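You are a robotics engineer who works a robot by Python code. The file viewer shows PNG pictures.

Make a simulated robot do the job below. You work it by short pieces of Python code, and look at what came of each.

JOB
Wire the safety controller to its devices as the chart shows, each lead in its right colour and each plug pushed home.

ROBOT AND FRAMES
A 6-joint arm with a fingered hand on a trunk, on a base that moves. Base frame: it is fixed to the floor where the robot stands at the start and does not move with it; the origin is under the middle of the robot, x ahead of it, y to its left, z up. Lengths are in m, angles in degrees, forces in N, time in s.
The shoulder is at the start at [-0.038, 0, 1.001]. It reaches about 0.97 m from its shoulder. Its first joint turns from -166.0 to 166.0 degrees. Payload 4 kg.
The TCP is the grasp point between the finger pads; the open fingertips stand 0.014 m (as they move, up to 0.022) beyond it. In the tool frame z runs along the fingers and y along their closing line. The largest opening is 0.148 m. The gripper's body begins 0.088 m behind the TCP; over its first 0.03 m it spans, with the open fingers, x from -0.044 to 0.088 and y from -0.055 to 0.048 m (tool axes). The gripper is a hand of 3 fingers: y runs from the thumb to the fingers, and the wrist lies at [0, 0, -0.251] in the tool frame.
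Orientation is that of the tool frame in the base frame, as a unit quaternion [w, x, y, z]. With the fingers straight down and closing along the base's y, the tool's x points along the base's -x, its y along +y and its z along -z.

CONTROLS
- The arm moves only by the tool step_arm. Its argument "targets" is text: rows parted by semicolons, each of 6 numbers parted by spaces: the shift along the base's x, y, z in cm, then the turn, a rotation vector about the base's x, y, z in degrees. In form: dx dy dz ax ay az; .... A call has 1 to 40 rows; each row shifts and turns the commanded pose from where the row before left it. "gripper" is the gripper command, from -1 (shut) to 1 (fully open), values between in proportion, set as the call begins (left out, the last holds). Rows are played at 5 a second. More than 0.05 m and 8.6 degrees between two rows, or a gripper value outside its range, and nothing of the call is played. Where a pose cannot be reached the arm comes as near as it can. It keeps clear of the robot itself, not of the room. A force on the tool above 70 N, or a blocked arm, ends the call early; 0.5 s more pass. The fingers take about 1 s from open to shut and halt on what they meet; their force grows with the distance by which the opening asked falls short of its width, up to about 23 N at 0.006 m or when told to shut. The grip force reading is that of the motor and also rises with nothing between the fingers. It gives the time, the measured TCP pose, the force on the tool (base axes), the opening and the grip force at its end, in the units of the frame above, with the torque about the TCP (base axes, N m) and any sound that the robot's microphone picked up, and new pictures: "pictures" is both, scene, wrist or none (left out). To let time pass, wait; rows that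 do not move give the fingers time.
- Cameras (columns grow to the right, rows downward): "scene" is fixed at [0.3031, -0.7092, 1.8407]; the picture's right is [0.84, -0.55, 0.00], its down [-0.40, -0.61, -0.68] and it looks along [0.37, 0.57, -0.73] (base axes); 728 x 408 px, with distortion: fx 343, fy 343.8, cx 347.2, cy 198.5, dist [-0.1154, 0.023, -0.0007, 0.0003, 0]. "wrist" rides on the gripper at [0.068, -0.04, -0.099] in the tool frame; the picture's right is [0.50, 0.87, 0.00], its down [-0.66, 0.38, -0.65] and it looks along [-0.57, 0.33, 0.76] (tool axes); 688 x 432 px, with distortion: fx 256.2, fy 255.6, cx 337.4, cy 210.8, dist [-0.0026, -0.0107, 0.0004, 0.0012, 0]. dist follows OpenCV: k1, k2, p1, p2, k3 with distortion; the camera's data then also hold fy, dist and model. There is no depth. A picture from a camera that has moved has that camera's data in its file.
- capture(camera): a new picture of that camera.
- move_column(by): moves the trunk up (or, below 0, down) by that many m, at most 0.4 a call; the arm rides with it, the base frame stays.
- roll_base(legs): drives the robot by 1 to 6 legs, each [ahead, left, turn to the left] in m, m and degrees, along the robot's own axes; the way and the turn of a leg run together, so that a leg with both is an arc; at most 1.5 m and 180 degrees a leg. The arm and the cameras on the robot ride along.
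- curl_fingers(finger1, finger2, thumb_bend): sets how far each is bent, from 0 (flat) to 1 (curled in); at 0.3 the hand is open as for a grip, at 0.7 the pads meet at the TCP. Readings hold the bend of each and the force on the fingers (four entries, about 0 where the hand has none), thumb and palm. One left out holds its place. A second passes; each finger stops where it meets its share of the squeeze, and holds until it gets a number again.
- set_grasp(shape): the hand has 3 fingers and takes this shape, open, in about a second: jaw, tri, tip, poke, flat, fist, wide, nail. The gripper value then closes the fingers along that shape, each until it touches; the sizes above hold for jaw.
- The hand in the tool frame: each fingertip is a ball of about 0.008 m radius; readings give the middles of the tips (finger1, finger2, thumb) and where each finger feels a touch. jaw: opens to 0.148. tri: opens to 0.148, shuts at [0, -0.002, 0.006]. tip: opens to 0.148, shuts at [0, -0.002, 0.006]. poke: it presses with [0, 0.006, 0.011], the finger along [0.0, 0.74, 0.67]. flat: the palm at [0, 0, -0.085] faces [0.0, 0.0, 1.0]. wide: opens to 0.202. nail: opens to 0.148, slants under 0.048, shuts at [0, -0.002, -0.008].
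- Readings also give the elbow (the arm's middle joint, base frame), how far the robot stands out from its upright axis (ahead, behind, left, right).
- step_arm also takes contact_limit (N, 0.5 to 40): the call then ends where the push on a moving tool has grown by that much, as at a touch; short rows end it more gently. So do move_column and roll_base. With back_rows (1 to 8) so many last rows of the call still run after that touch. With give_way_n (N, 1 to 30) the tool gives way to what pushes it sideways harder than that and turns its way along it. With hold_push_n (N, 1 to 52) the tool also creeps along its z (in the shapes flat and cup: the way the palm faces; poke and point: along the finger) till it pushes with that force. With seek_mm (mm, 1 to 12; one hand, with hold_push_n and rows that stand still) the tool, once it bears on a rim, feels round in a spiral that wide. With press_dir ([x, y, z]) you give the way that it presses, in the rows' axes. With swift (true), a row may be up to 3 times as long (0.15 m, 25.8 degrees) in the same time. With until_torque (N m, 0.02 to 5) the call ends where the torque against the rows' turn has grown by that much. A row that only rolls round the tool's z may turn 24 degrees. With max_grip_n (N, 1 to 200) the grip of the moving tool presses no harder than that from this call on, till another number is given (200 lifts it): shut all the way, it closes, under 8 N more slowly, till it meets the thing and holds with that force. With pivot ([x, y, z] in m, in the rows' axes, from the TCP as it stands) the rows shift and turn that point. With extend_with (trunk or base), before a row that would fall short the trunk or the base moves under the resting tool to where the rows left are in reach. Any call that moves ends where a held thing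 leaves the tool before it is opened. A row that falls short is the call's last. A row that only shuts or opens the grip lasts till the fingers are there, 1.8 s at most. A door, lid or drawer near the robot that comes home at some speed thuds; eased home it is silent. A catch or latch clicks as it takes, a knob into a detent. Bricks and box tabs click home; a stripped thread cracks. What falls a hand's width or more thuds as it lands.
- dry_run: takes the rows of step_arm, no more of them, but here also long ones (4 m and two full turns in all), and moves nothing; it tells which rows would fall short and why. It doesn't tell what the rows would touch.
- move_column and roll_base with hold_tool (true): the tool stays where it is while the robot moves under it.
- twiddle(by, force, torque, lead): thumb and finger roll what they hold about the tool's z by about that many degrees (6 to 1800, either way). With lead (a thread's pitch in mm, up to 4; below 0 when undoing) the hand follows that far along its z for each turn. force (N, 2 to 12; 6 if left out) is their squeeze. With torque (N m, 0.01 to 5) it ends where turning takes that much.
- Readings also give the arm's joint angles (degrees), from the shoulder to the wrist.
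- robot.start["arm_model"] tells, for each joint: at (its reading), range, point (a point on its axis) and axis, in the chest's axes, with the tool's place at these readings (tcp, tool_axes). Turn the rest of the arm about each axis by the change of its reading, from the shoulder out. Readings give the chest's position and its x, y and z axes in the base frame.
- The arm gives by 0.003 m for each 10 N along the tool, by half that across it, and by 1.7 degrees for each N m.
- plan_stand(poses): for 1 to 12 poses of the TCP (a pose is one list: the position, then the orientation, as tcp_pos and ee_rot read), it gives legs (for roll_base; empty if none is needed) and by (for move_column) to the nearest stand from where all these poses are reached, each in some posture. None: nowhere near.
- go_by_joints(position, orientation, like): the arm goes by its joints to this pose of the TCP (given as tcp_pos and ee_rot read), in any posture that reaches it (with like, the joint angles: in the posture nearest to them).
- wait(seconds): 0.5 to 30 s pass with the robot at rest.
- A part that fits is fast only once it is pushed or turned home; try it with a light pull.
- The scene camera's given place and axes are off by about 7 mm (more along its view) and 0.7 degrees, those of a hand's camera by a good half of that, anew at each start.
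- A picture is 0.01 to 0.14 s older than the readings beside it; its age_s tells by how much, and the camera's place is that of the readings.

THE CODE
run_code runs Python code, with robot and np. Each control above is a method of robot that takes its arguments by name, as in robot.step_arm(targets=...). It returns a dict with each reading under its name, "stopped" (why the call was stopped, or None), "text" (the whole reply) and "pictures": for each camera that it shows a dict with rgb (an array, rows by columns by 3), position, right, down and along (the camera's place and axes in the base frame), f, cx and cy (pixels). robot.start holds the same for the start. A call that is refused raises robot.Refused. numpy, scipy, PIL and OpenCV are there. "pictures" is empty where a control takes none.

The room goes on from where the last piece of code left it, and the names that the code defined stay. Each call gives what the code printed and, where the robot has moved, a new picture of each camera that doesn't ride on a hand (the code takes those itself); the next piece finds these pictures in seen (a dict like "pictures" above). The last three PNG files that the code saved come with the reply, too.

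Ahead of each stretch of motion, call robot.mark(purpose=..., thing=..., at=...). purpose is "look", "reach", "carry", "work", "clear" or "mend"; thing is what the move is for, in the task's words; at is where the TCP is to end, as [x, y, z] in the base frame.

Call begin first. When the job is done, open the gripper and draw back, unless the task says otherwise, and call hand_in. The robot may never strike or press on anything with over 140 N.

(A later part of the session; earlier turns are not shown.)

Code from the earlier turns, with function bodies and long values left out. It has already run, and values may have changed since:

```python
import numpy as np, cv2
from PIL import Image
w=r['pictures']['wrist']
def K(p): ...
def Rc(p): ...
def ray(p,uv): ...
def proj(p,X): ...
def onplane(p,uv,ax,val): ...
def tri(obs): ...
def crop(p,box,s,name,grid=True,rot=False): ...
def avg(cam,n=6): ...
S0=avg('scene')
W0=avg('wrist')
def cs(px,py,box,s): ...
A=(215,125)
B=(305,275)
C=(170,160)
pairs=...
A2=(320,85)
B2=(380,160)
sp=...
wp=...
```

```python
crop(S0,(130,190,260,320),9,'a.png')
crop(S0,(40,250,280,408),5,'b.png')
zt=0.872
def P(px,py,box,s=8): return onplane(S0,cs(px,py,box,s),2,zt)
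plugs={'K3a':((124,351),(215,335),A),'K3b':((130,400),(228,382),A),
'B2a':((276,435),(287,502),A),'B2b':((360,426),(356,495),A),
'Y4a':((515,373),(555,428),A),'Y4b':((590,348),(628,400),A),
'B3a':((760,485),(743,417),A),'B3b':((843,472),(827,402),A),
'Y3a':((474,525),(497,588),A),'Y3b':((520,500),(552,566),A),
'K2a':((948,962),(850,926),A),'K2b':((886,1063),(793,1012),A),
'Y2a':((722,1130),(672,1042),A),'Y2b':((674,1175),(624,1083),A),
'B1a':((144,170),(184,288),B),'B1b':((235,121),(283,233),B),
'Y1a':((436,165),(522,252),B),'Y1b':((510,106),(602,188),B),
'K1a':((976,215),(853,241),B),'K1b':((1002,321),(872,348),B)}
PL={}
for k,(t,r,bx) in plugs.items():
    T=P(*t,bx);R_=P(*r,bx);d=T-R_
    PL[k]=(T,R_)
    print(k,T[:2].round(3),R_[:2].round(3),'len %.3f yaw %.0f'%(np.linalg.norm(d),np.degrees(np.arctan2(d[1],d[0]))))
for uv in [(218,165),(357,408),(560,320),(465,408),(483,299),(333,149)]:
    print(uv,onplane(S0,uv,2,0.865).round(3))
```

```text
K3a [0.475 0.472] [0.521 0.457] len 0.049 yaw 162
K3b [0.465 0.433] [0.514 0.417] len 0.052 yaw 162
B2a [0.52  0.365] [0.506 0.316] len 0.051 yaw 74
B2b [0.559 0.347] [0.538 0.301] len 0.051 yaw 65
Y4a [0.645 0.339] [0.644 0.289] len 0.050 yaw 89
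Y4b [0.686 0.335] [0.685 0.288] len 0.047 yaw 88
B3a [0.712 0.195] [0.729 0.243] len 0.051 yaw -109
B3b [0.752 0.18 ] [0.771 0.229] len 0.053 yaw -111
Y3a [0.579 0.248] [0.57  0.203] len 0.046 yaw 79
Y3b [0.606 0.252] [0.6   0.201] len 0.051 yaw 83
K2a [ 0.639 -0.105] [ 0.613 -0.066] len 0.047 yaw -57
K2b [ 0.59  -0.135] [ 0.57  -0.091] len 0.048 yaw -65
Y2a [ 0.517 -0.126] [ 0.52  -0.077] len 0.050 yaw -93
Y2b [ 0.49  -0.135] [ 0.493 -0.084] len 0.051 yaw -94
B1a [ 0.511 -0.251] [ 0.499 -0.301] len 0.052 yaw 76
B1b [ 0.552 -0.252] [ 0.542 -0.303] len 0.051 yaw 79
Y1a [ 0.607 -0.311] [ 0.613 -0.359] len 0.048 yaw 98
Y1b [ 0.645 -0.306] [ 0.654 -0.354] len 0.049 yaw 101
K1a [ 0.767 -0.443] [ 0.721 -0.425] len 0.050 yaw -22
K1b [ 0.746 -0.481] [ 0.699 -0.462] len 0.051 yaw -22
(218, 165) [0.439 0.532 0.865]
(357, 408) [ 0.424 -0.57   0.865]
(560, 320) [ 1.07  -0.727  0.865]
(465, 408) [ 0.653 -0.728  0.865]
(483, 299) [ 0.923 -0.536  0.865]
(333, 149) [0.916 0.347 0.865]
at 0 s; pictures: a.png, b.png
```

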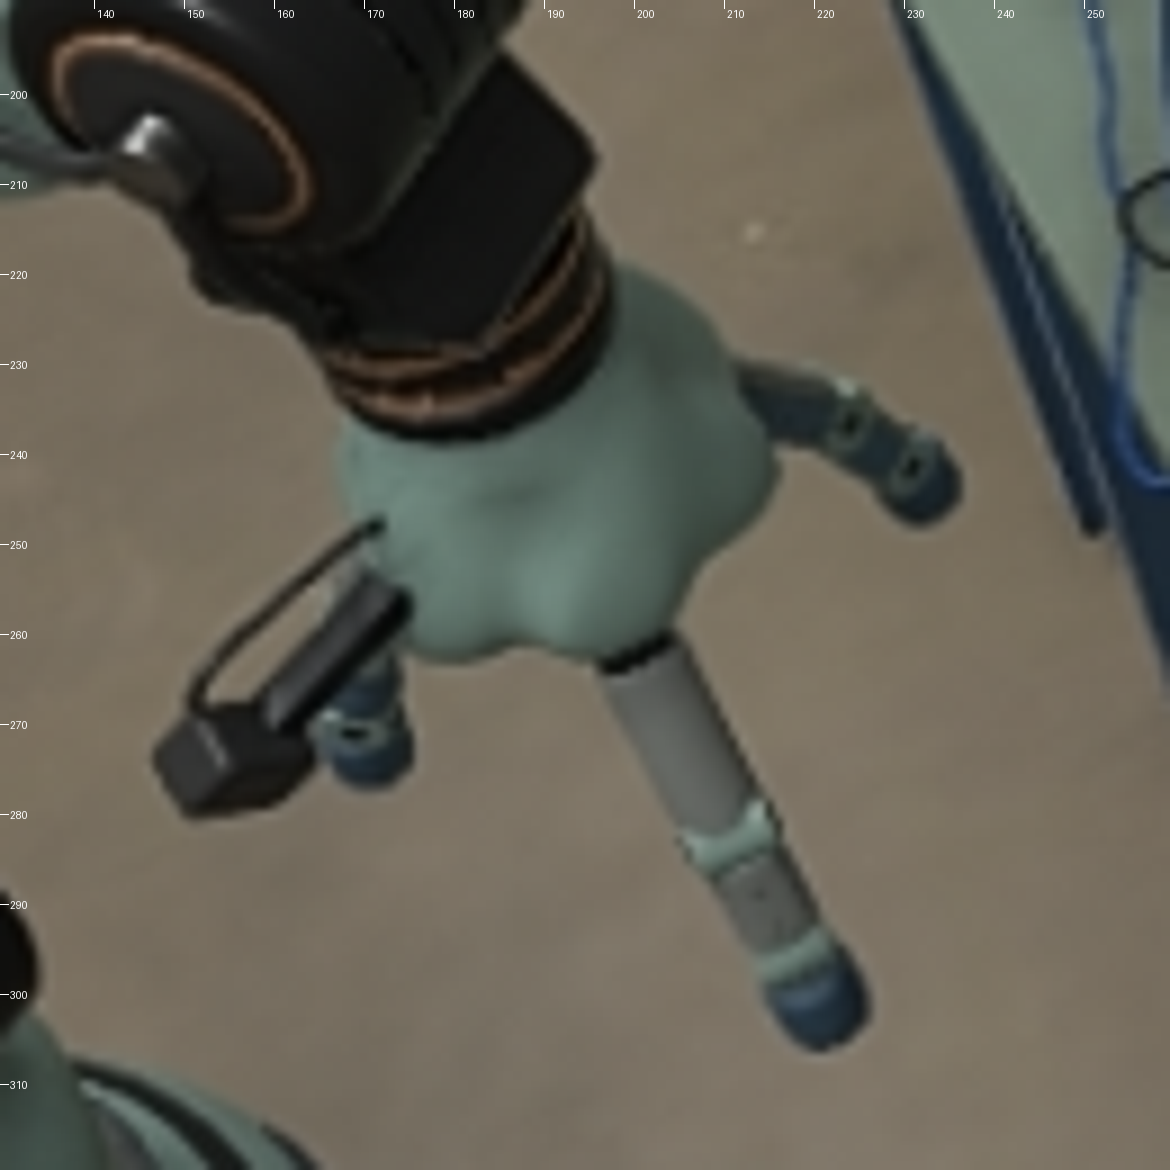

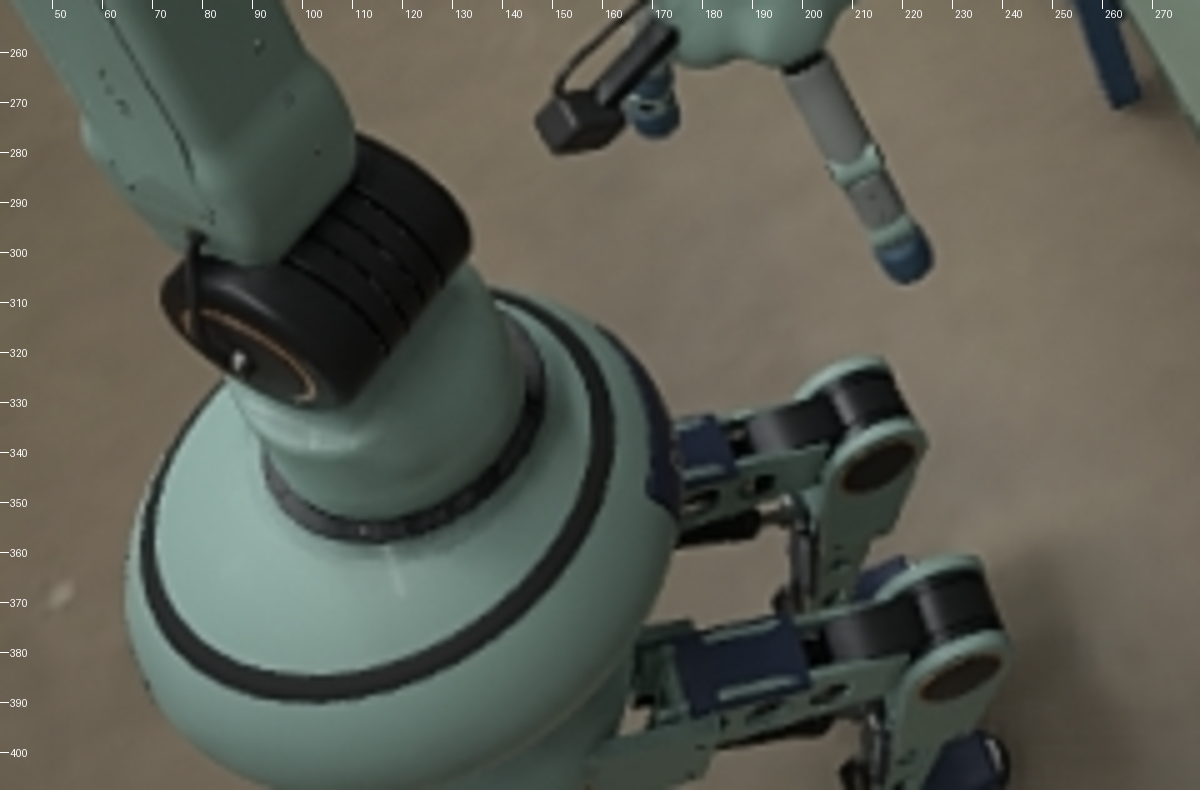

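```python
from scipy.spatial.transform import Rotation as Ro
from scipy.optimize import least_squares
AM=robot.start['arm_model']
JI=[0,1,3,4,5,6]
q0=np.array(AM['at'])[JI]; JP=np.array(AM['point'])[JI]; JA=np.array(AM['axis'])[JI]; JA/=np.linalg.norm(JA,axis=1)[:,None]
RNG=np.array(AM['range'])[JI]
def orth(M):
    U,_,Vt=np.linalg.svd(M); return U@Vt
TA=orth(np.array(AM['tool_axes']).T); TP=np.array(AM['tcp'])
def fk(q,cp,cR,pts=False):
    R=np.eye(3);t=np.zeros(3);out=[]
    for i in range(6):
        out.append(cp+cR@(R@JP[i]+t))
        Ri=Ro.from_rotvec(JA[i]*np.radians(q[i]-q0[i])).as_matrix()
        t=t+R@(JP[i]-Ri@JP[i]);R=R@Ri
    if pts: return out
    return cp+cR@(R@TP+t), cR@R@TA
def chest(r): return np.array(r['chest position']),orth(np.array(r['chest axes']).T)
def Rq(q): return Ro.from_quat([q[1],q[2],q[3],q[0]]).as_matrix()
def qR(R):
    x=Ro.from_matrix(R).as_quat(); return [float(x[3]),float(x[0]),float(x[1]),float(x[2])]
def ik(p,R,cp,cR,qi):
    def f(q):
        a,B_=fk(q,cp,cR)
        return np.r_[(a-p)*10,Ro.from_matrix(B_@R.T).as_rotvec()]
    s=least_squares(f,np.clip(qi,RNG[:,0]+.1,RNG[:,1]-.1),bounds=(RNG[:,0],RNG[:,1]),x_scale=50)
    return s.x,np.linalg.norm(s.fun)
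cp0,cR0=chest(robot.start)
print(fk(q0,cp0,cR0))
UF={'f1':np.array([.866025,.5,0]),'th':np.array([0,-1.,0]),'f2':np.array([-.866025,.5,0])}
def hand(yaw,pitch,top='f1'):
    y,t=np.radians(yaw),np.radians(pitch)
    Z=np.array([np.cos(t)*np.cos(y),np.cos(t)*np.sin(y),-np.sin(t)]);U=np.array([np.sin(t)*np.cos(y),np.sin(t)*np.sin(y),np.cos(t)])
    u=UF[top];z=np.array([0,0,1.])
    return np.c_[U,np.cross(Z,U),Z]@np.c_[u,np.cross(z,u),z].T
def yawof(k):
    d=PL[k][0]-PL[k][1];return np.degrees(np.arctan2(d[1],d[0]))
for top in ['f1','th']:
  for off in [(0.13,0,-0.08)]:
    cp=cp0+np.array(off)
    print(top,off)
    for k in PL:
        if k[-1]=='b':continue
        p=(PL[k][0]+PL[k][1])/2;y=yawof(k)
        best=min([ik(p,hand(y,40,top),cp,cR0,np.array([0,30,80,a,60,b])) for a in(-60,60) for b in(-100,100)],key=lambda s:round(s[1],3)-1e-5*s[0][4])
        print(k,best[0].round(0),round(best[1],3))
    for p in [(0.845,0.09,0.927),(0.845,-0.1,0.927),(0.845,-0.286,0.927),(0.845,0.28,1.048),(0.845,0,1.048),(0.845,-0.45,1.048)]:
        best=min([ik(np.array(p),hand(0,40,top),cp,cR0,np.array([0,30,80,a,30,b])) for a in(-60,60) for b in(-100,100)],key=lambda s:round(s[1],3)-1e-5*s[0][4])
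        print(p,best[0].round(0),round(best[1],3))
```

```text
(array([ 0.26710268, -0.2197    ,  1.21255541]), array([[-9.99999915e-01, -9.77955925e-06,  4.11851202e-04],
       [-9.82034455e-06,  9.99999995e-01, -9.90273049e-05],
       [-4.11850231e-04, -9.90313410e-05, -9.99999910e-01]]))
f1 (0.13, 0, -0.08)
K3a [-36.  61.  21.  37. 115. -56.] 0.002
B2a [-25.   6. 122.  81.  33. -60.] 0.0
Y4a [-13.  26.  87.  58.  58. -50.] 0.0
B3a [ -34.   63.   15.  -46.  111. -172.] 0.359
Y3a [ -5.  11. 113.  67.  52. -62.] 0.0
K2a [-11.  10. 115. 106. -50.   2.] 0.0
Y2a [ -12.   11.  113.  -53.   73. -164.] 0.0
B1a [ 54.  34.  80.  44.  98. -82.] 0.0
Y1a [ 47.  59.  26.  43. 115. -74.] 0.213
K1a [39. 33. 78. 62. 20. -7.] 0.0
(0.845, 0.09, 0.927) [-10.  23.  82. -33.  16.  97.] 0.0
(0.845, -0.1, 0.927) [11. 23. 82. 35. 17. 21.] 0.0
(0.845, -0.286, 0.927) [29. 34. 64. 50. 34.  1.] 0.0
(0.845, 0.28, 1.048) [-30.  32.  47. -36.  48. 101.] 0.0
(0.845, 0, 1.048) [-0. 17. 71. -0. 30. 60.] 0.0
(0.845, -0.45, 1.048) [41. 55. 12. 41. 55. 18.] 0.203
th (0.13, 0, -0.08)
K3a [-36.  61.  21.  37. 115.  64.] 0.002
B2a [-25.   6. 122.  81.  33.  60.] 0.0
Y4a [-13.  26.  87.  58.  58.  70.] 0.0
B3a [-34.  64.  12. -47. 112. -55.] 0.357
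Y3a [ -5.  11. 113.  67.  52.  58.] 0.0
K2a [-11.  10. 115. -74.  50. -58.] 0.0
Y2a [-12.  11. 113. -53.  73. -44.] 0.0
B1a [54. 34. 80. 44. 98. 38.] 0.0
Y1a [ 47.  59.  26.  43. 115.  46.] 0.214
K1a [ 39.  33.  78.  62.  20. 113.] 0.0
(0.845, 0.09, 0.927) [ -10.   23.   82.  -33.   16. -143.] 0.0
(0.845, -0.1, 0.927) [ 11.  23.  82.  35.  17. 141.] 0.0
(0.845, -0.286, 0.927) [ 29.  34.  64.  50.  34. 121.] 0.0
(0.845, 0.28, 1.048) [ -30.   32.   48.  -36.   48. -139.] 0.0
(0.845, 0, 1.048) [  1.  17.  72.   7.  30. 172.] 0.047
(0.845, -0.45, 1.048) [ 41.  55.  12.  41.  55. 138.] 0.203
at 0 s; pictures: none, as the robot has not moved
```

```python
LOG=[];VIEWS=[]
last=robot.start
def note(r,show=True):
    global last
    if 'tcp_pos' in r: last=r
    LOG.append(r)
    if show:
        print('stop:',r.get('stopped'),'| t',r.get('time'),'tcp',r.get('tcp_pos'),'F',r.get('ft_force'),'T',r.get('torque'),'bend',r.get('bend'),'ff',r.get('finger forces'),'q',r.get('joint angles'))
        known=('time','tcp_pos','ee_rot','ft_force','torque','opening','grip_force','shape','bend','finger forces','fingertips','joint angles','elbow','trunk travel','robot x','stands out','chest')
        ex=[l for l in r['text'].split('\n') if not l.startswith(known)]
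        if ex: print('   ',ex)
    return r
def pose(): return np.array(last['tcp_pos']),Rq(last['ee_rot'])
def snap(n=4):
    p=avg('wrist',n); p['tcp'],p['R']=pose(); p['tips']=np.array(last['fingertips']); p['base']=last['robot x, y, heading']
    VIEWS.append(p); return p
def show(p,name='w.png',s=2,rot=False):
    im=Image.fromarray(p['rgb']); im=im.resize((im.width*s,im.height*s),Image.BICUBIC)
    (im.rotate(180) if rot else im).save(name)
W0['tcp'],W0['R']=pose();W0['tips']=np.array(last['fingertips']);W0['base']=last['robot x, y, heading'];VIEWS.append(W0)
robot.mark(purpose='reach',thing='blue lead, first plug',at=[0.547,-0.278,0.88])
r=note(robot.roll_base(legs=[[0.14,-0.22,0]]))
print(r['text'])
v1=snap();show(v1,'a.png')
r=note(robot.move_column(by=-0.11))
print(r['text'])
v2=snap();show(v2,'b.png')
```

```text
stop: None | t 2.6 tcp [0.406, -0.4382, 1.2119] F [1.5, -0.2, 0.4] T [0.04, -0.04, 0.01] bend [0.3, 0.3, 0.3] ff [0.0, 0.0, 0.0, 0.0, 0.0, 0.0] q [46.6, -8.4, 0.0, 81.3, 8.3, 99.1, -134.7]
time: 2.6
tcp_pos: [0.406, -0.4382, 1.2119]
ee_rot: [0.001, 0.0, 1.0, -0.001]
ft_force: [1.5, -0.2, 0.4]
torque: [0.04, -0.04, 0.01]
opening: 0.1478
grip_force: 0.1
shape: jaw
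bend: [0.3, 0.3, 0.3]
finger forces: [0.0, 0.0, 0.0, 0.0, 0.0, 0.0]
fingertips: [[0.0703, 0.0413, 0.0064], [-0.0712, 0.0411, 0.006], [-0.0003, -0.081, 0.0065]]
joint angles: [46.6, -8.4, 0.0, 81.3, 8.3, 99.1, -134.7]
elbow: [0.1632, -0.2066, 1.3735]
trunk travel left (down, up): [-0.15, 0.167]
robot x, y, heading: [0.1377, -0.2224, -0.1]
stands out: [0.349, 0.316, 0.358, 0.31]
chest position: [0.0712, -0.2187, 1.0063]
chest axes: [[0.9807, -0.0001, -0.1958], [0.0, 1.0, -0.0004], [0.1958, 0.0004, 0.9807]]
stop: None | t 4.5 tcp [0.4051, -0.4395, 1.1041] F [-0.3, 0.0, -1.3] T [-0.01, -0.01, 0.01] bend [0.3, 0.3, 0.3] ff [0.0, 0.1, 0.0, 0.0, 0.0, 0.1] q [53.2, -11.8, 0.0, 82.4, 11.3, 100.7, -140.2]
time: 4.5
tcp_pos: [0.4051, -0.4395, 1.1041]
ee_rot: [0.002, 0.0, 1.0, -0.001]
ft_force: [-0.3, 0.0, -1.3]
torque: [-0.01, -0.01, 0.01]
opening: 0.1478
grip_force: 0.0
shape: jaw
bend: [0.3, 0.3, 0.3]
finger forces: [0.0, 0.1, 0.0, 0.0, 0.0, 0.1]
fingertips: [[0.0703, 0.0413, 0.0064], [-0.0712, 0.0411, 0.006], [-0.0003, -0.081, 0.0065]]
joint angles: [53.2, -11.8, 0.0, 82.4, 11.3, 100.7, -140.2]
elbow: [0.1884, -0.188, 1.2544]
trunk travel left (down, up): [-0.04, 0.277]
robot x, y, heading: [0.1379, -0.2227, -0.1]
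stands out: [0.349, 0.313, 0.357, 0.31]
chest position: [0.0904, -0.2206, 0.8913]
chest axes: [[0.971, 0.0, -0.239], [0.0, 1.0, 0.0], [0.239, 0.0, 0.971]]
at 5 s; pictures: scene, a.png, b.png
```

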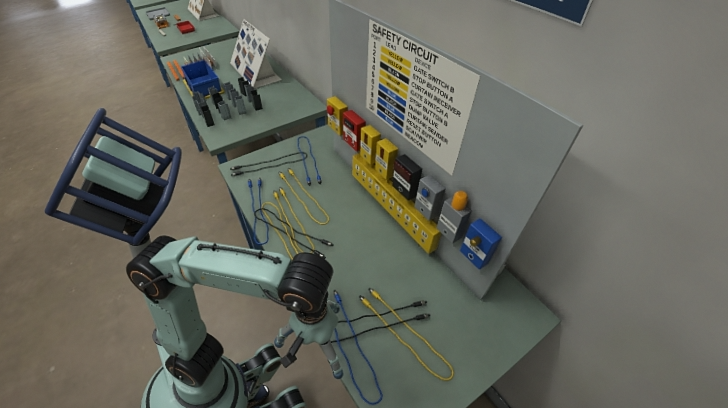

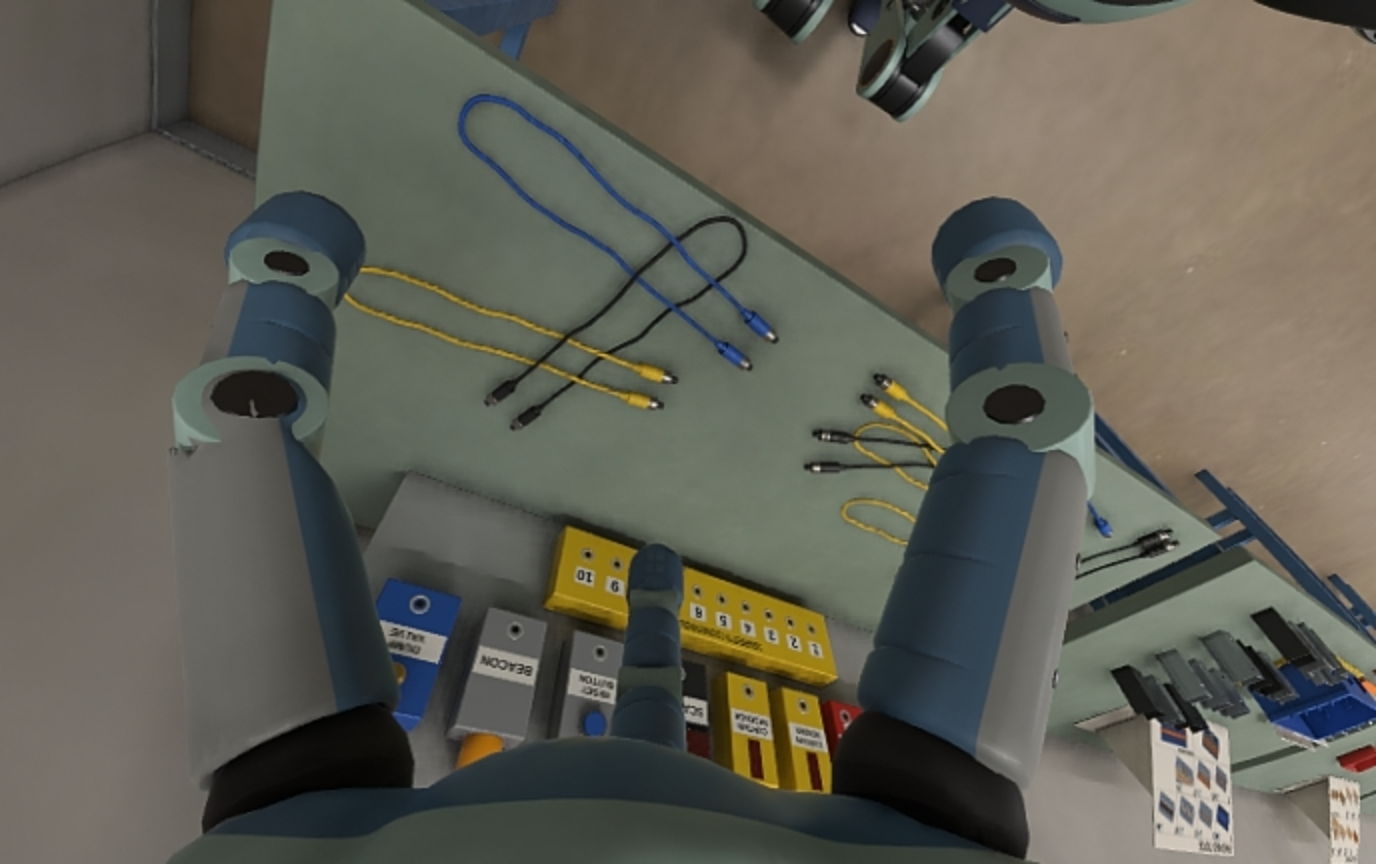

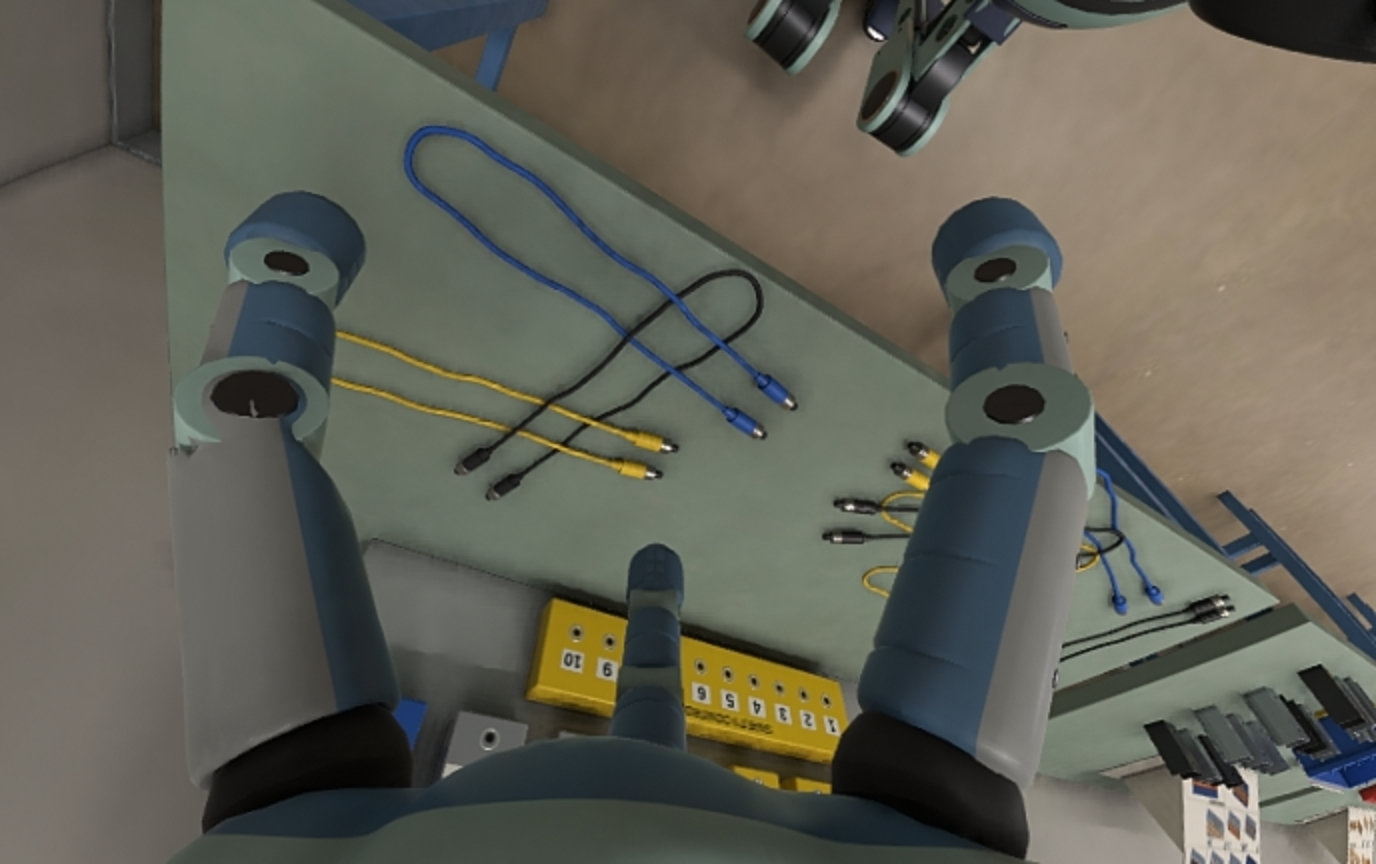

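```python
SOCK={str(i):np.array([0.875,0.091-0.042*(i-1),0.927]) for i in range(1,11)}
for k in ['stopA','stopB','gateA','gateB','sender','receiver','scanner','reset','beacon','valve']:
    SOCK[k]=onplane(S0,sp[k],0,0.875)
def gray(p):
    if 'g' not in p: p['g']=p['rgb'].astype(float).max(2)
    return p['g']
def findhole(p,X,win=None):
    uv=proj(p,X); d=(X-p['position'])@np.array(p['along'])
    if d<0.03: return None
    rp=0.0045/d*p['f']
    if not(8<uv[0]<680 and 8<uv[1]<424): return None
    g=gray(p); gs=cv2.GaussianBlur(g,(0,0),max(rp*.5,.7))
    w=int(win or max(4,2.2*rp)); x0,y0=int(round(uv[0])),int(round(uv[1]))
    xa,ya=max(x0-w,0),max(y0-w,0)
    sub=gs[ya:y0+w+1,xa:x0+w+1]; iy,ix=np.unravel_index(sub.argmin(),sub.shape)
    c=np.array([xa+ix,ya+iy],float)
    for _ in range(4):
        h=int(rp*1.6+2);yy,xx=np.mgrid[int(c[1])-h:int(c[1])+h+2,int(c[0])-h:int(c[0])+h+2]
        ok=(yy>=0)&(yy<432)&(xx>=0)&(xx<688);yy,xx=yy[ok],xx[ok]
        rr=np.hypot(xx-c[0],yy-c[1]);v=g[yy,xx];m=rr<rp*1.35+.6
        lo=v[m].min();hi=np.median(v[(rr>rp*1.1)&(rr<rp*1.6+1.5)])
        wt=np.clip((lo+.6*(hi-lo))-v,0,None)*m
        if wt.sum()<=0: return None
        c=np.array([(wt*xx).sum(),(wt*yy).sum()])/wt.sum()
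    return c,hi-lo
for k in SOCK:
    obs=[]
    for v in VIEWS:
        f=findhole(v,SOCK[k])
        if f is not None and f[1]>40: obs.append((v,f[0]))
    if len(obs)>1: 
        X,e=tri(obs);print(k,len(obs),X.round(4),np.round(e,4))
crop(v2,(290,170,420,250),10,'a.png')
crop(v1,(290,140,420,220),10,'b.png')
```

```text
2 2 [0.9111 0.0814 0.9095] [0.0148 0.0148]
3 3 [0.873  0.0041 0.9304] [0.003  0.0164 0.0149]
4 3 [ 0.9088 -0.0266  0.9077] [0.0015 0.0015 0.002 ]
5 3 [ 0.9066 -0.0709  0.9085] [0.0015 0.0016 0.002 ]
6 3 [ 0.9045 -0.1148  0.9092] [0.0015 0.0013 0.0018]
10 3 [ 0.8992 -0.2894  0.91  ] [0.0015 0.0014 0.0017]
beacon 2 [ 0.8926 -0.3614  1.0359] [0.001 0.001]
at 5 s; pictures: a.png, b.png
```

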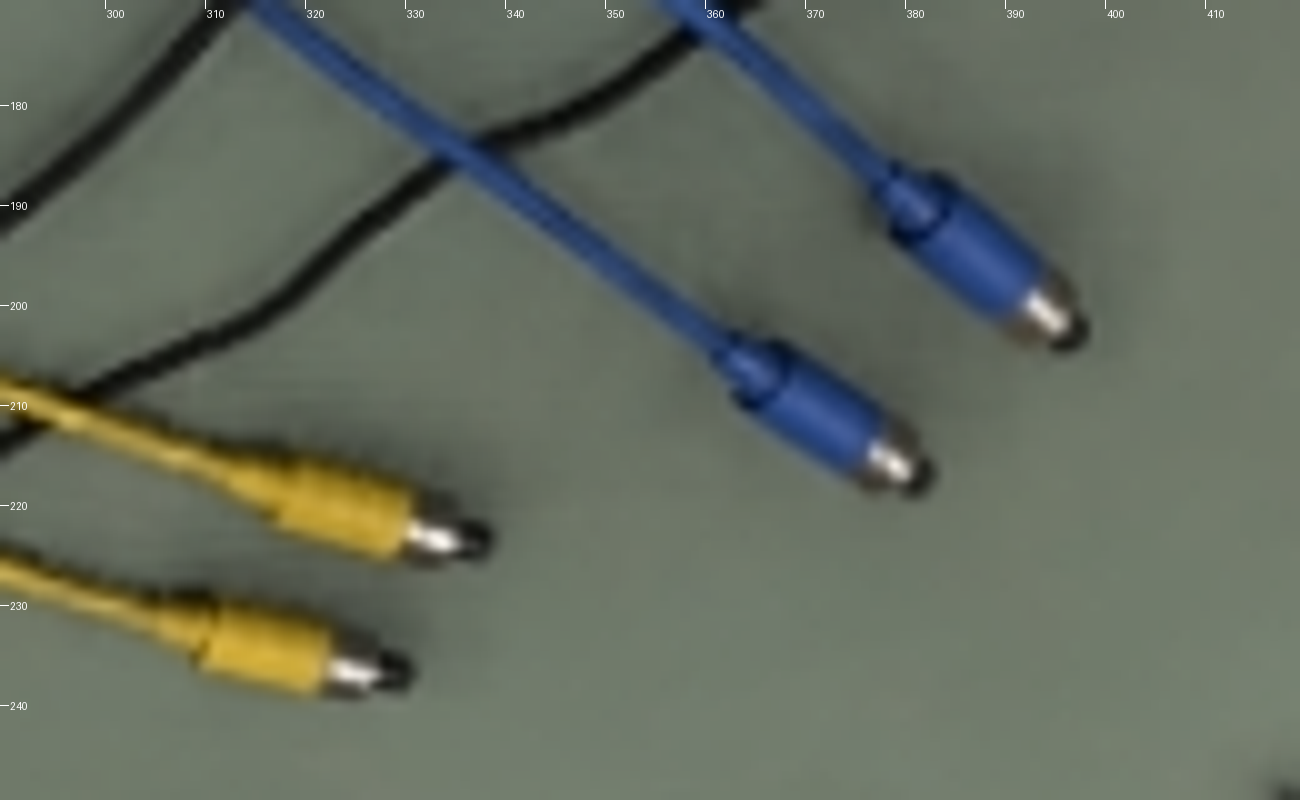

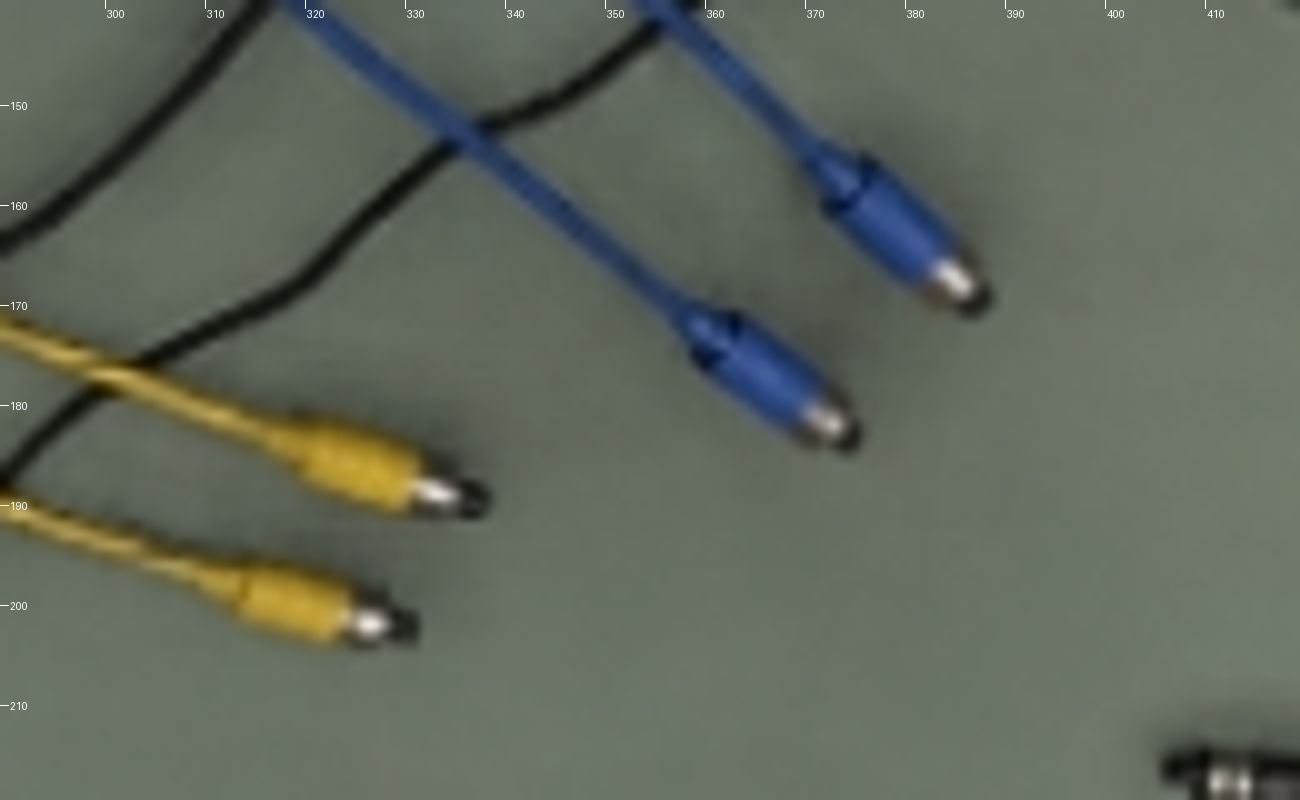

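```python
D2=(290,170);D1=(290,140)
tt={'B1b':(cs(917,473,D2,10),cs(846,433,D1,10),cs(430,128,C,5)),'B1a':(cs(1070,330,D2,10),cs(976,298,D1,10),cs(469,62,C,5)),
'Y1a':(cs(475,541,D2,10),cs(473,498,D1,10),cs(257,161,C,5)),'Y1b':(cs(395,672,D2,10),cs(403,626,D1,10),cs(247,224,C,5))}
for k,(a,b,c) in tt.items():
    print(k,*[np.round(x,4) for x in tri([(v2,a),(v1,b),(W0,c)])],'v1v2',*[np.round(x,4) for x in tri([(v2,a),(v1,b)])],'w0v2',*[np.round(x,4) for x in tri([(v2,a),(W0,c)])])
for k in ['10','6','5','4']:
    o=[(v,findhole(v,SOCK[k])[0]) for v in VIEWS]
    print(k,*[np.round(tri([o[i],o[j]])[0],4) for i,j in[(0,1),(1,2),(0,2)]])
```

```text
B1b [ 0.5704 -0.252   0.8534] [0.0026 0.0021 0.0029] v1v2 [ 0.5638 -0.2592  0.8673] [0.0015 0.0015] w0v2 [ 0.5675 -0.2522  0.8562] [0.0024 0.0024]
B1a [ 0.5296 -0.2484  0.8529] [0.0024 0.0018 0.0029] v1v2 [ 0.5241 -0.2561  0.8674] [0.0011 0.0011] w0v2 [ 0.5274 -0.2486  0.8551] [0.0024 0.0024]
Y1a [ 0.6255 -0.3136  0.8542] [0.0022 0.0016 0.0026] v1v2 [ 0.6203 -0.3169  0.8635] [0.0012 0.0012] w0v2 [ 0.6226 -0.3135  0.8566] [0.0021 0.0021]
Y1b [ 0.6654 -0.309   0.8534] [0.0022 0.0017 0.0024] v1v2 [ 0.6604 -0.3119  0.8614] [0.0014 0.0014] w0v2 [ 0.6621 -0.3089  0.8561] [0.002 0.002]
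10 [ 0.9042 -0.2893  0.9061] [ 0.8912 -0.2923  0.9157] [ 0.8956 -0.2892  0.9118]
6 [ 0.9093 -0.1133  0.9053] [ 0.8929 -0.1227  0.9171] [ 0.9019 -0.1152  0.9106]
5 [ 0.9121 -0.0687  0.904 ] [ 0.8927 -0.0813  0.9178] [ 0.9035 -0.0714  0.9102]
4 [ 0.914  -0.0242  0.9035] [ 0.8944 -0.0385  0.9173] [ 0.9063 -0.0271  0.9093]
at 5 s; pictures: none, as the robot has not moved
```

```python
from scipy.spatial.transform import Slerp
from scipy.ndimage import gaussian_filter1d
def plan(wps,vl=0.042,va=7.8,start=None,ease=True,smooth=0.5):
    p0,R0=start or pose()
    Ps=[p0]+[np.array(w[0],float) for w in wps]; Rs=[R0]+[w[1] for w in wps]
    seg=[max(np.linalg.norm(Ps[i+1]-Ps[i])/vl,np.degrees(Ro.from_matrix(Rs[i+1]@Rs[i].T).magnitude())/va,1e-3) for i in range(len(wps))]
    S=np.r_[0,np.cumsum(seg)]; T=S[-1]
    if ease and T>1.5:
        n=int(np.ceil(T+1)); sp_=np.ones(n); sp_[0]=sp_[-1]=.5
    else:
        n=max(1,int(np.ceil(T-1e-6))); sp_=np.ones(n)
    s=np.cumsum(sp_)/sp_.sum()*T; s[-1]=T
    sl=Slerp(S,Ro.from_matrix(np.array(Rs))); PA=np.array(Ps)
    def pos(x): return np.array([np.interp(x,S,PA[:,j]) for j in range(3)])
    out=[]
    for x in s:
        h=min(smooth*2,x,T-x)
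        out.append((np.mean([pos(x+d) for d in np.linspace(-h,h,7)],0) if h>0 else pos(x),sl(min(x,T)).as_matrix()))
    return out,(p0,R0)
def rows(pl):
    out,(p,R)=pl;L=[]
    for q,Q in out:
        L.append(' '.join('%.4f'%x for x in np.r_[(q-p)*100,np.degrees(Ro.from_matrix(Q@R.T).as_rotvec())]));p,R=q,Q
    return L
def curq(): return np.array(last['joint angles'])[JI]
def simq(pl,verbose=True):
    cp,cR=chest(last);q=curq();Q=[];E=[]
    for p,R in pl[0]:
        q,e=ik(p,R,cp,cR,q);Q.append(q);E.append(e)
    Q=np.array(Q)
    if verbose: print('n',len(Q),'q end',Q[-1].round(0),'min',Q.min(0).round(0),'max',Q.max(0).round(0),'maxstep',np.abs(np.diff(np.r_[[curq()],Q],axis=0)).max(0).round(0),'err %.3f'%max(E))
    return Q,E
def go(wps,vl=0.042,va=7.8,hold=0,show=True,**kw):
    pl=plan(wps,vl,va);L=rows(pl)+['0 0 0 0 0 0']*hold
    r=note(robot.step_arm(targets='; '.join(L),**kw),show)
    p,R=pose()
    if show: print('    err mm',((p-np.array(wps[-1][0]))*1000).round(1),'deg',np.degrees(Ro.from_matrix(R@wps[-1][1].T).as_rotvec()).round(2))
    return r
def dry(wps,**k):
    pl=plan(wps,**k);simq(pl);r=robot.dry_run(targets='; '.join(rows(pl)));print(r['text'][:600])
U1=UF['f1']
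PIN=-U1*0.009+np.array([0,0,0.009])
def dirv(y): return np.array([np.cos(np.radians(y)),np.sin(np.radians(y)),0])
Rg=hand(79,45)
c=np.array([0.563,-0.258,0.862])-dirv(79)*0.026
wp=[(c+[0,0,0.10]-dirv(79)*0.03-Rg@PIN,Rg)]
dry(wp)
robot.mark(purpose='reach',thing='blue lead, first plug',at=list(c))
go(wp,gripper=-0.45)
print(last['text'])
v3=snap();show(v3,'a.png')
```

```text
n 12 q end [ 39.   5.  93.  47.  96. -65.] min [  39.  -11.   81.   12.   96. -136.] max [ 52.   5.  93.  47. 106. -65.] maxstep [3. 2. 3. 4. 3. 9.] err 0.000
every row is in reach
fingertips at the last pose, as now bent (base frame): [[0.565, -0.252, 1.027], [0.618, -0.351, 0.94], [0.479, -0.324, 0.94]]
stop: None | t 7.3 tcp [0.5535, -0.3141, 0.9719] F [0.7, -0.2, -0.1] T [0.02, -0.02, 0.03] bend [0.6, 0.59, 0.59] ff [0.1, 0.1, 0.1, 0.0, 0.1, 0.1] q [39.5, 5.3, 0.0, 93.6, 47.0, 96.2, -65.2]
    ["joints allow a turn about the tool's z of: [230.0, -100.0]"]
    err mm [ 1.2 -1.1 -2.8] deg [ 0.16  0.25 -0.02]
time: 7.3
tcp_pos: [0.5535, -0.3141, 0.9719]
ee_rot: [-0.161, 0.537, 0.751, 0.348]
ft_force: [0.7, -0.2, -0.1]
torque: [0.02, -0.02, 0.03]
opening: 0.0407
grip_force: 0.1
shape: jaw
bend: [0.6, 0.59, 0.59]
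finger forces: [0.1, 0.1, 0.1, 0.0, 0.1, 0.1]
fingertips: [[0.0244, 0.0138, 0.0052], [-0.0232, 0.014, 0.0051], [-0.0004, -0.0285, 0.0056]]
joint angles: [39.5, 5.3, 0.0, 93.6, 47.0, 96.2, -65.2]
elbow: [0.2627, -0.2681, 1.2299]
joints allow a turn about the tool's z of: [230.0, -100.0]
trunk travel left (down, up): [-0.04, 0.277]
robot x, y, heading: [0.138, -0.2227, -0.1]
stands out: [0.468, 0.313, 0.357, 0.334]
chest position: [0.0906, -0.2206, 0.8913]
chest axes: [[0.971, 0.0, -0.2392], [0.0, 1.0, 0.0001], [0.2392, -0.0001, 0.971]]
at 7 s; pictures: scene, a.png
```

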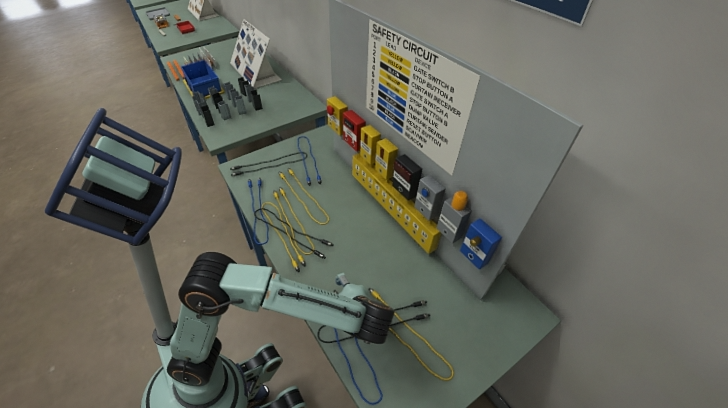

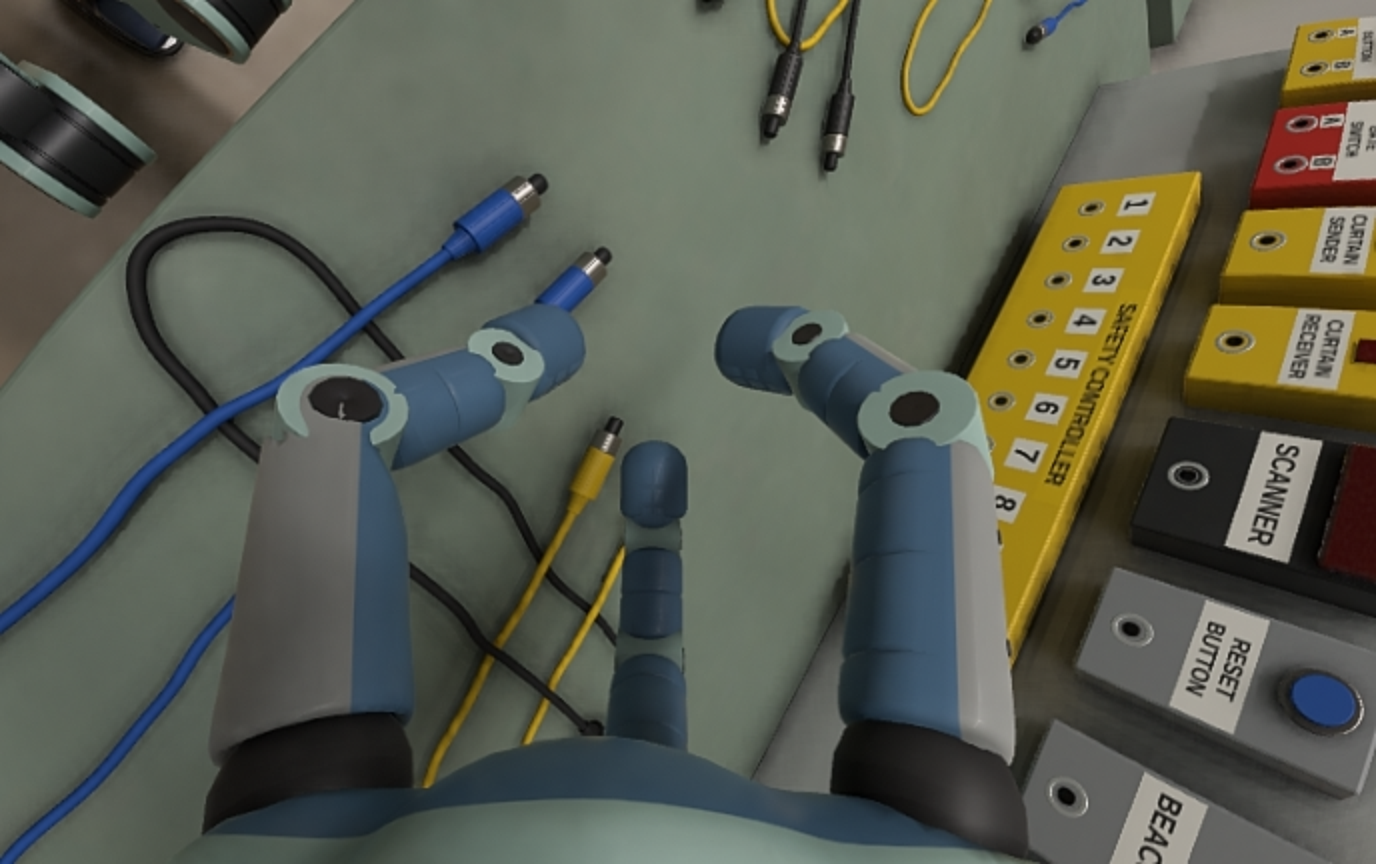

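```python
def toolcam(v):
    q=dict(v);R=v['R']
    q['position']=R.T@(v['position']-v['tcp'])
    for k in('right','down','along'): q[k]=R.T@np.array(v[k])
    return q
for v in VIEWS:
    t=toolcam(v);print(t['position'].round(4),t['right'].round(4),t['along'].round(4))
t=toolcam(v3)
for n,uv in [('mid',(346/2-.5,398/2-.5)),('dist',(506/2-.5,352/2-.5))]: print(n,onplane(t,uv,0,0.010).round(4))
t0=toolcam(W0)
for n,uv in [('mid',(254/2-.5,394/2-.5)),('dist',(286/2-.5,263/2-.5))]: print(n,onplane(t0,uv,0,0.010).round(4))
print(proj(t,v3['tips'])*2)
for k in SOCK: SOCK[k]=SOCK[k]+np.array([0.018,-0.003,-0.011])
for k in SOCK:
    obs=[]
    for v in VIEWS[1:]:
        f=findhole(v,SOCK[k])
        if f is not None and f[1]>20: obs.append((v,f[0]))
    if len(obs)>1: 
        X,e=tri(obs);print(k,len(obs),X.round(4),np.round(e,4))
crop(v3,(200,70,340,240),8,'a.png')
```

```text
[ 0.0687 -0.039  -0.099 ] [ 0.4988  0.8667 -0.0017] [-0.5656  0.3271  0.7571]
[ 0.0683 -0.0405 -0.0992] [ 4.995e-01  8.663e-01 -1.000e-04] [-0.5662  0.3266  0.7568]
[ 0.0686 -0.0389 -0.0994] [ 0.4993  0.8664 -0.0032] [-0.5657  0.3288  0.7562]
[ 0.0702 -0.039  -0.0989] [ 0.5008  0.8656 -0.0022] [-0.5661  0.3295  0.7557]
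mid [ 0.01   -0.0565 -0.0436]
dist [ 0.01   -0.04   -0.0194]
mid [ 0.01   -0.0648 -0.0494]
dist [ 0.01   -0.0752 -0.0227]
[[769.56624459 345.12007855]
 [670.98845747 466.40043899]
 [564.12220619 345.5437282 ]]
1 3 [0.8993 0.0966 0.913 ] [0.0051 0.0037 0.0086]
2 3 [0.9022 0.0576 0.9111] [0.0055 0.0035 0.0085]
3 3 [0.9067 0.0193 0.908 ] [0.005  0.0037 0.0081]
4 3 [ 0.9124 -0.0193  0.9045] [0.005  0.0036 0.0078]
5 3 [ 0.9174 -0.0592  0.9013] [0.0051 0.0035 0.0071]
6 3 [ 0.9231 -0.0997  0.8977] [0.0048 0.0035 0.0062]
9 3 [ 0.9137 -0.2445  0.8949] [0.0058 0.0103 0.016 ]
10 2 [ 0.8912 -0.2923  0.9157] [0.0011 0.0011]
sender 2 [0.9052 0.0578 1.031 ] [0.0057 0.0057]
receiver 2 [ 0.9096 -0.0315  1.0291] [0.0056 0.0056]
reset 2 [ 0.9186 -0.2477  1.0251] [0.003 0.003]
beacon 3 [ 0.9168 -0.3558  1.0261] [0.0025 0.0024 0.0012]
at 7 s; pictures: a.png
```

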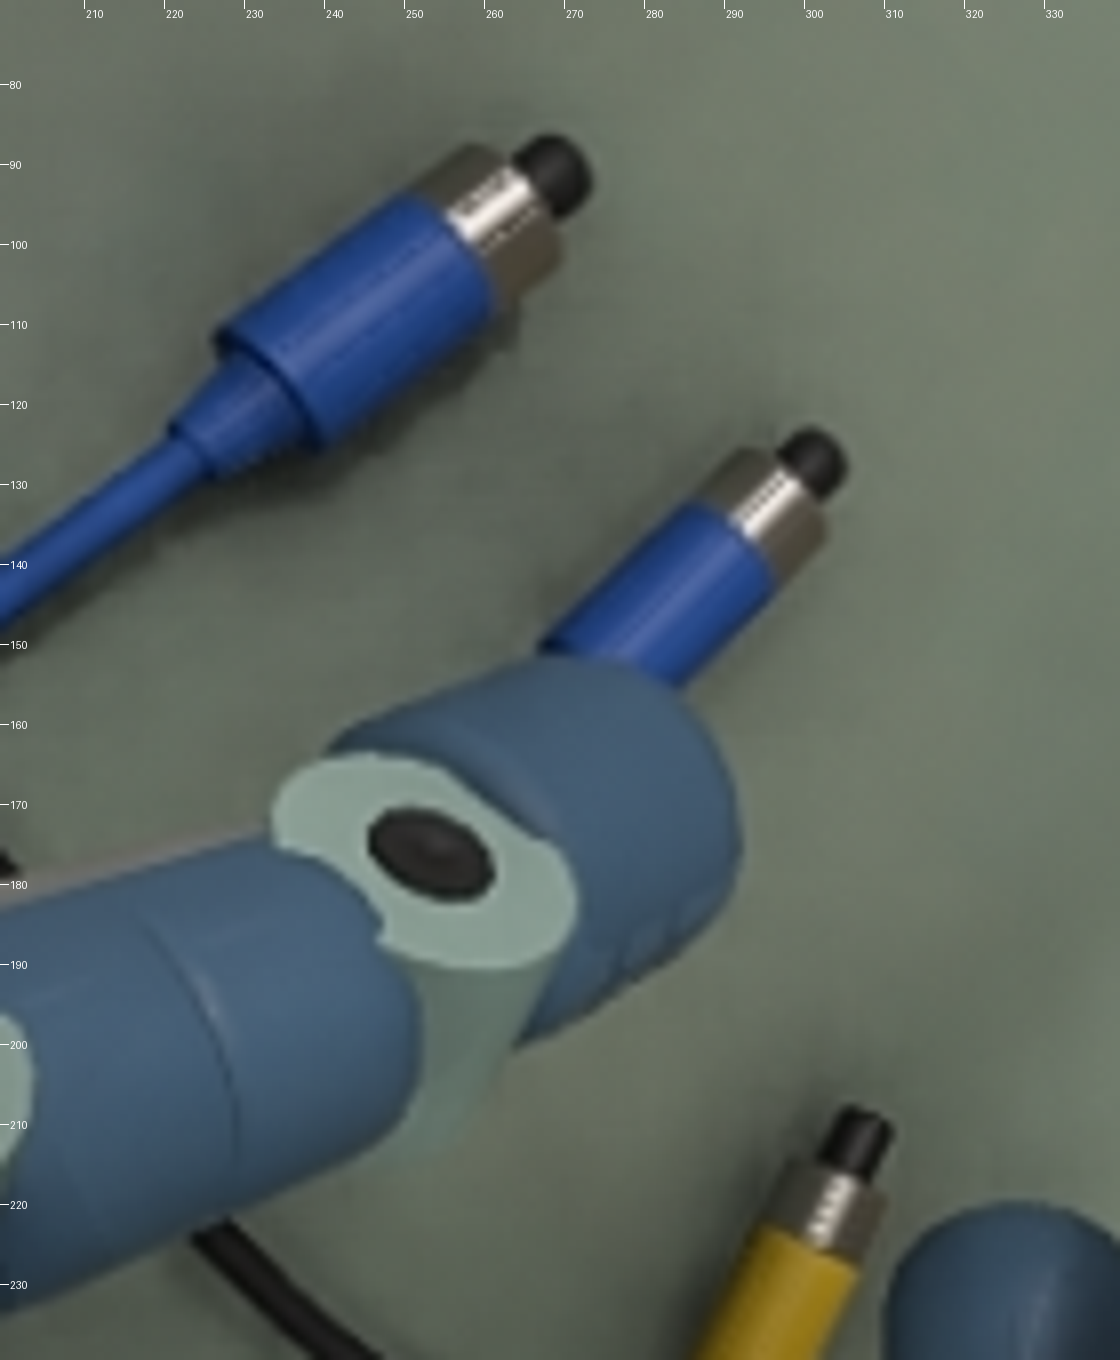

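```python
def cropm(p,box,s,pts=(),circ=()):
    from PIL import ImageDraw
    im=crop(p,box,s,'tmp_.jpg');d=ImageDraw.Draw(im)
    for u in pts:
        x,y=(u[0]-box[0]+.5)*s,(u[1]-box[1]+.5)*s
        d.line([x-4,y,x+4,y],fill='red');d.line([x,y-4,x,y+4],fill='red')
    for c_ in circ:
        d.line([((u[0]-box[0]+.5)*s,(u[1]-box[1]+.5)*s) for u in c_],fill=(255,0,255))
    return im
def ballsil(t,X,r):
    d=X-t['position'];L=np.linalg.norm(d);d/=L
    a=np.cross(d,[1,0.3,0.2]);a/=np.linalg.norm(a);b=np.cross(d,a)
    th=np.linspace(0,2*np.pi,40);rr=r*np.sqrt(1-(r/L)**2)
    return proj(t,X-d*r*r/L+rr*(np.outer(np.cos(th),a)+np.outer(np.sin(th),b)))
def hcat(ims,name):
    W=sum(i.width for i in ims);H=max(i.height for i in ims);o=Image.new('RGB',(W,H));x=0
    for i in ims:o.paste(i,(x,0));x+=i.width
    o.save(name)
t=toolcam(v3);t0=toolcam(W0)
cropm(v3,(150,140,480,380),4,proj(t,v3['tips']),[ballsil(t,x,.008) for x in v3['tips']]).save('a.png')
cs0=[ballsil(t0,x,.008) for x in W0['tips']]
hcat([cropm(W0,b,4,proj(t0,W0['tips']),cs0) for b in[(80,85,200,235),(290,250,370,380),(450,85,570,235)]],'b.png')
```

```text
at 7 s; pictures: a.png, b.png
```

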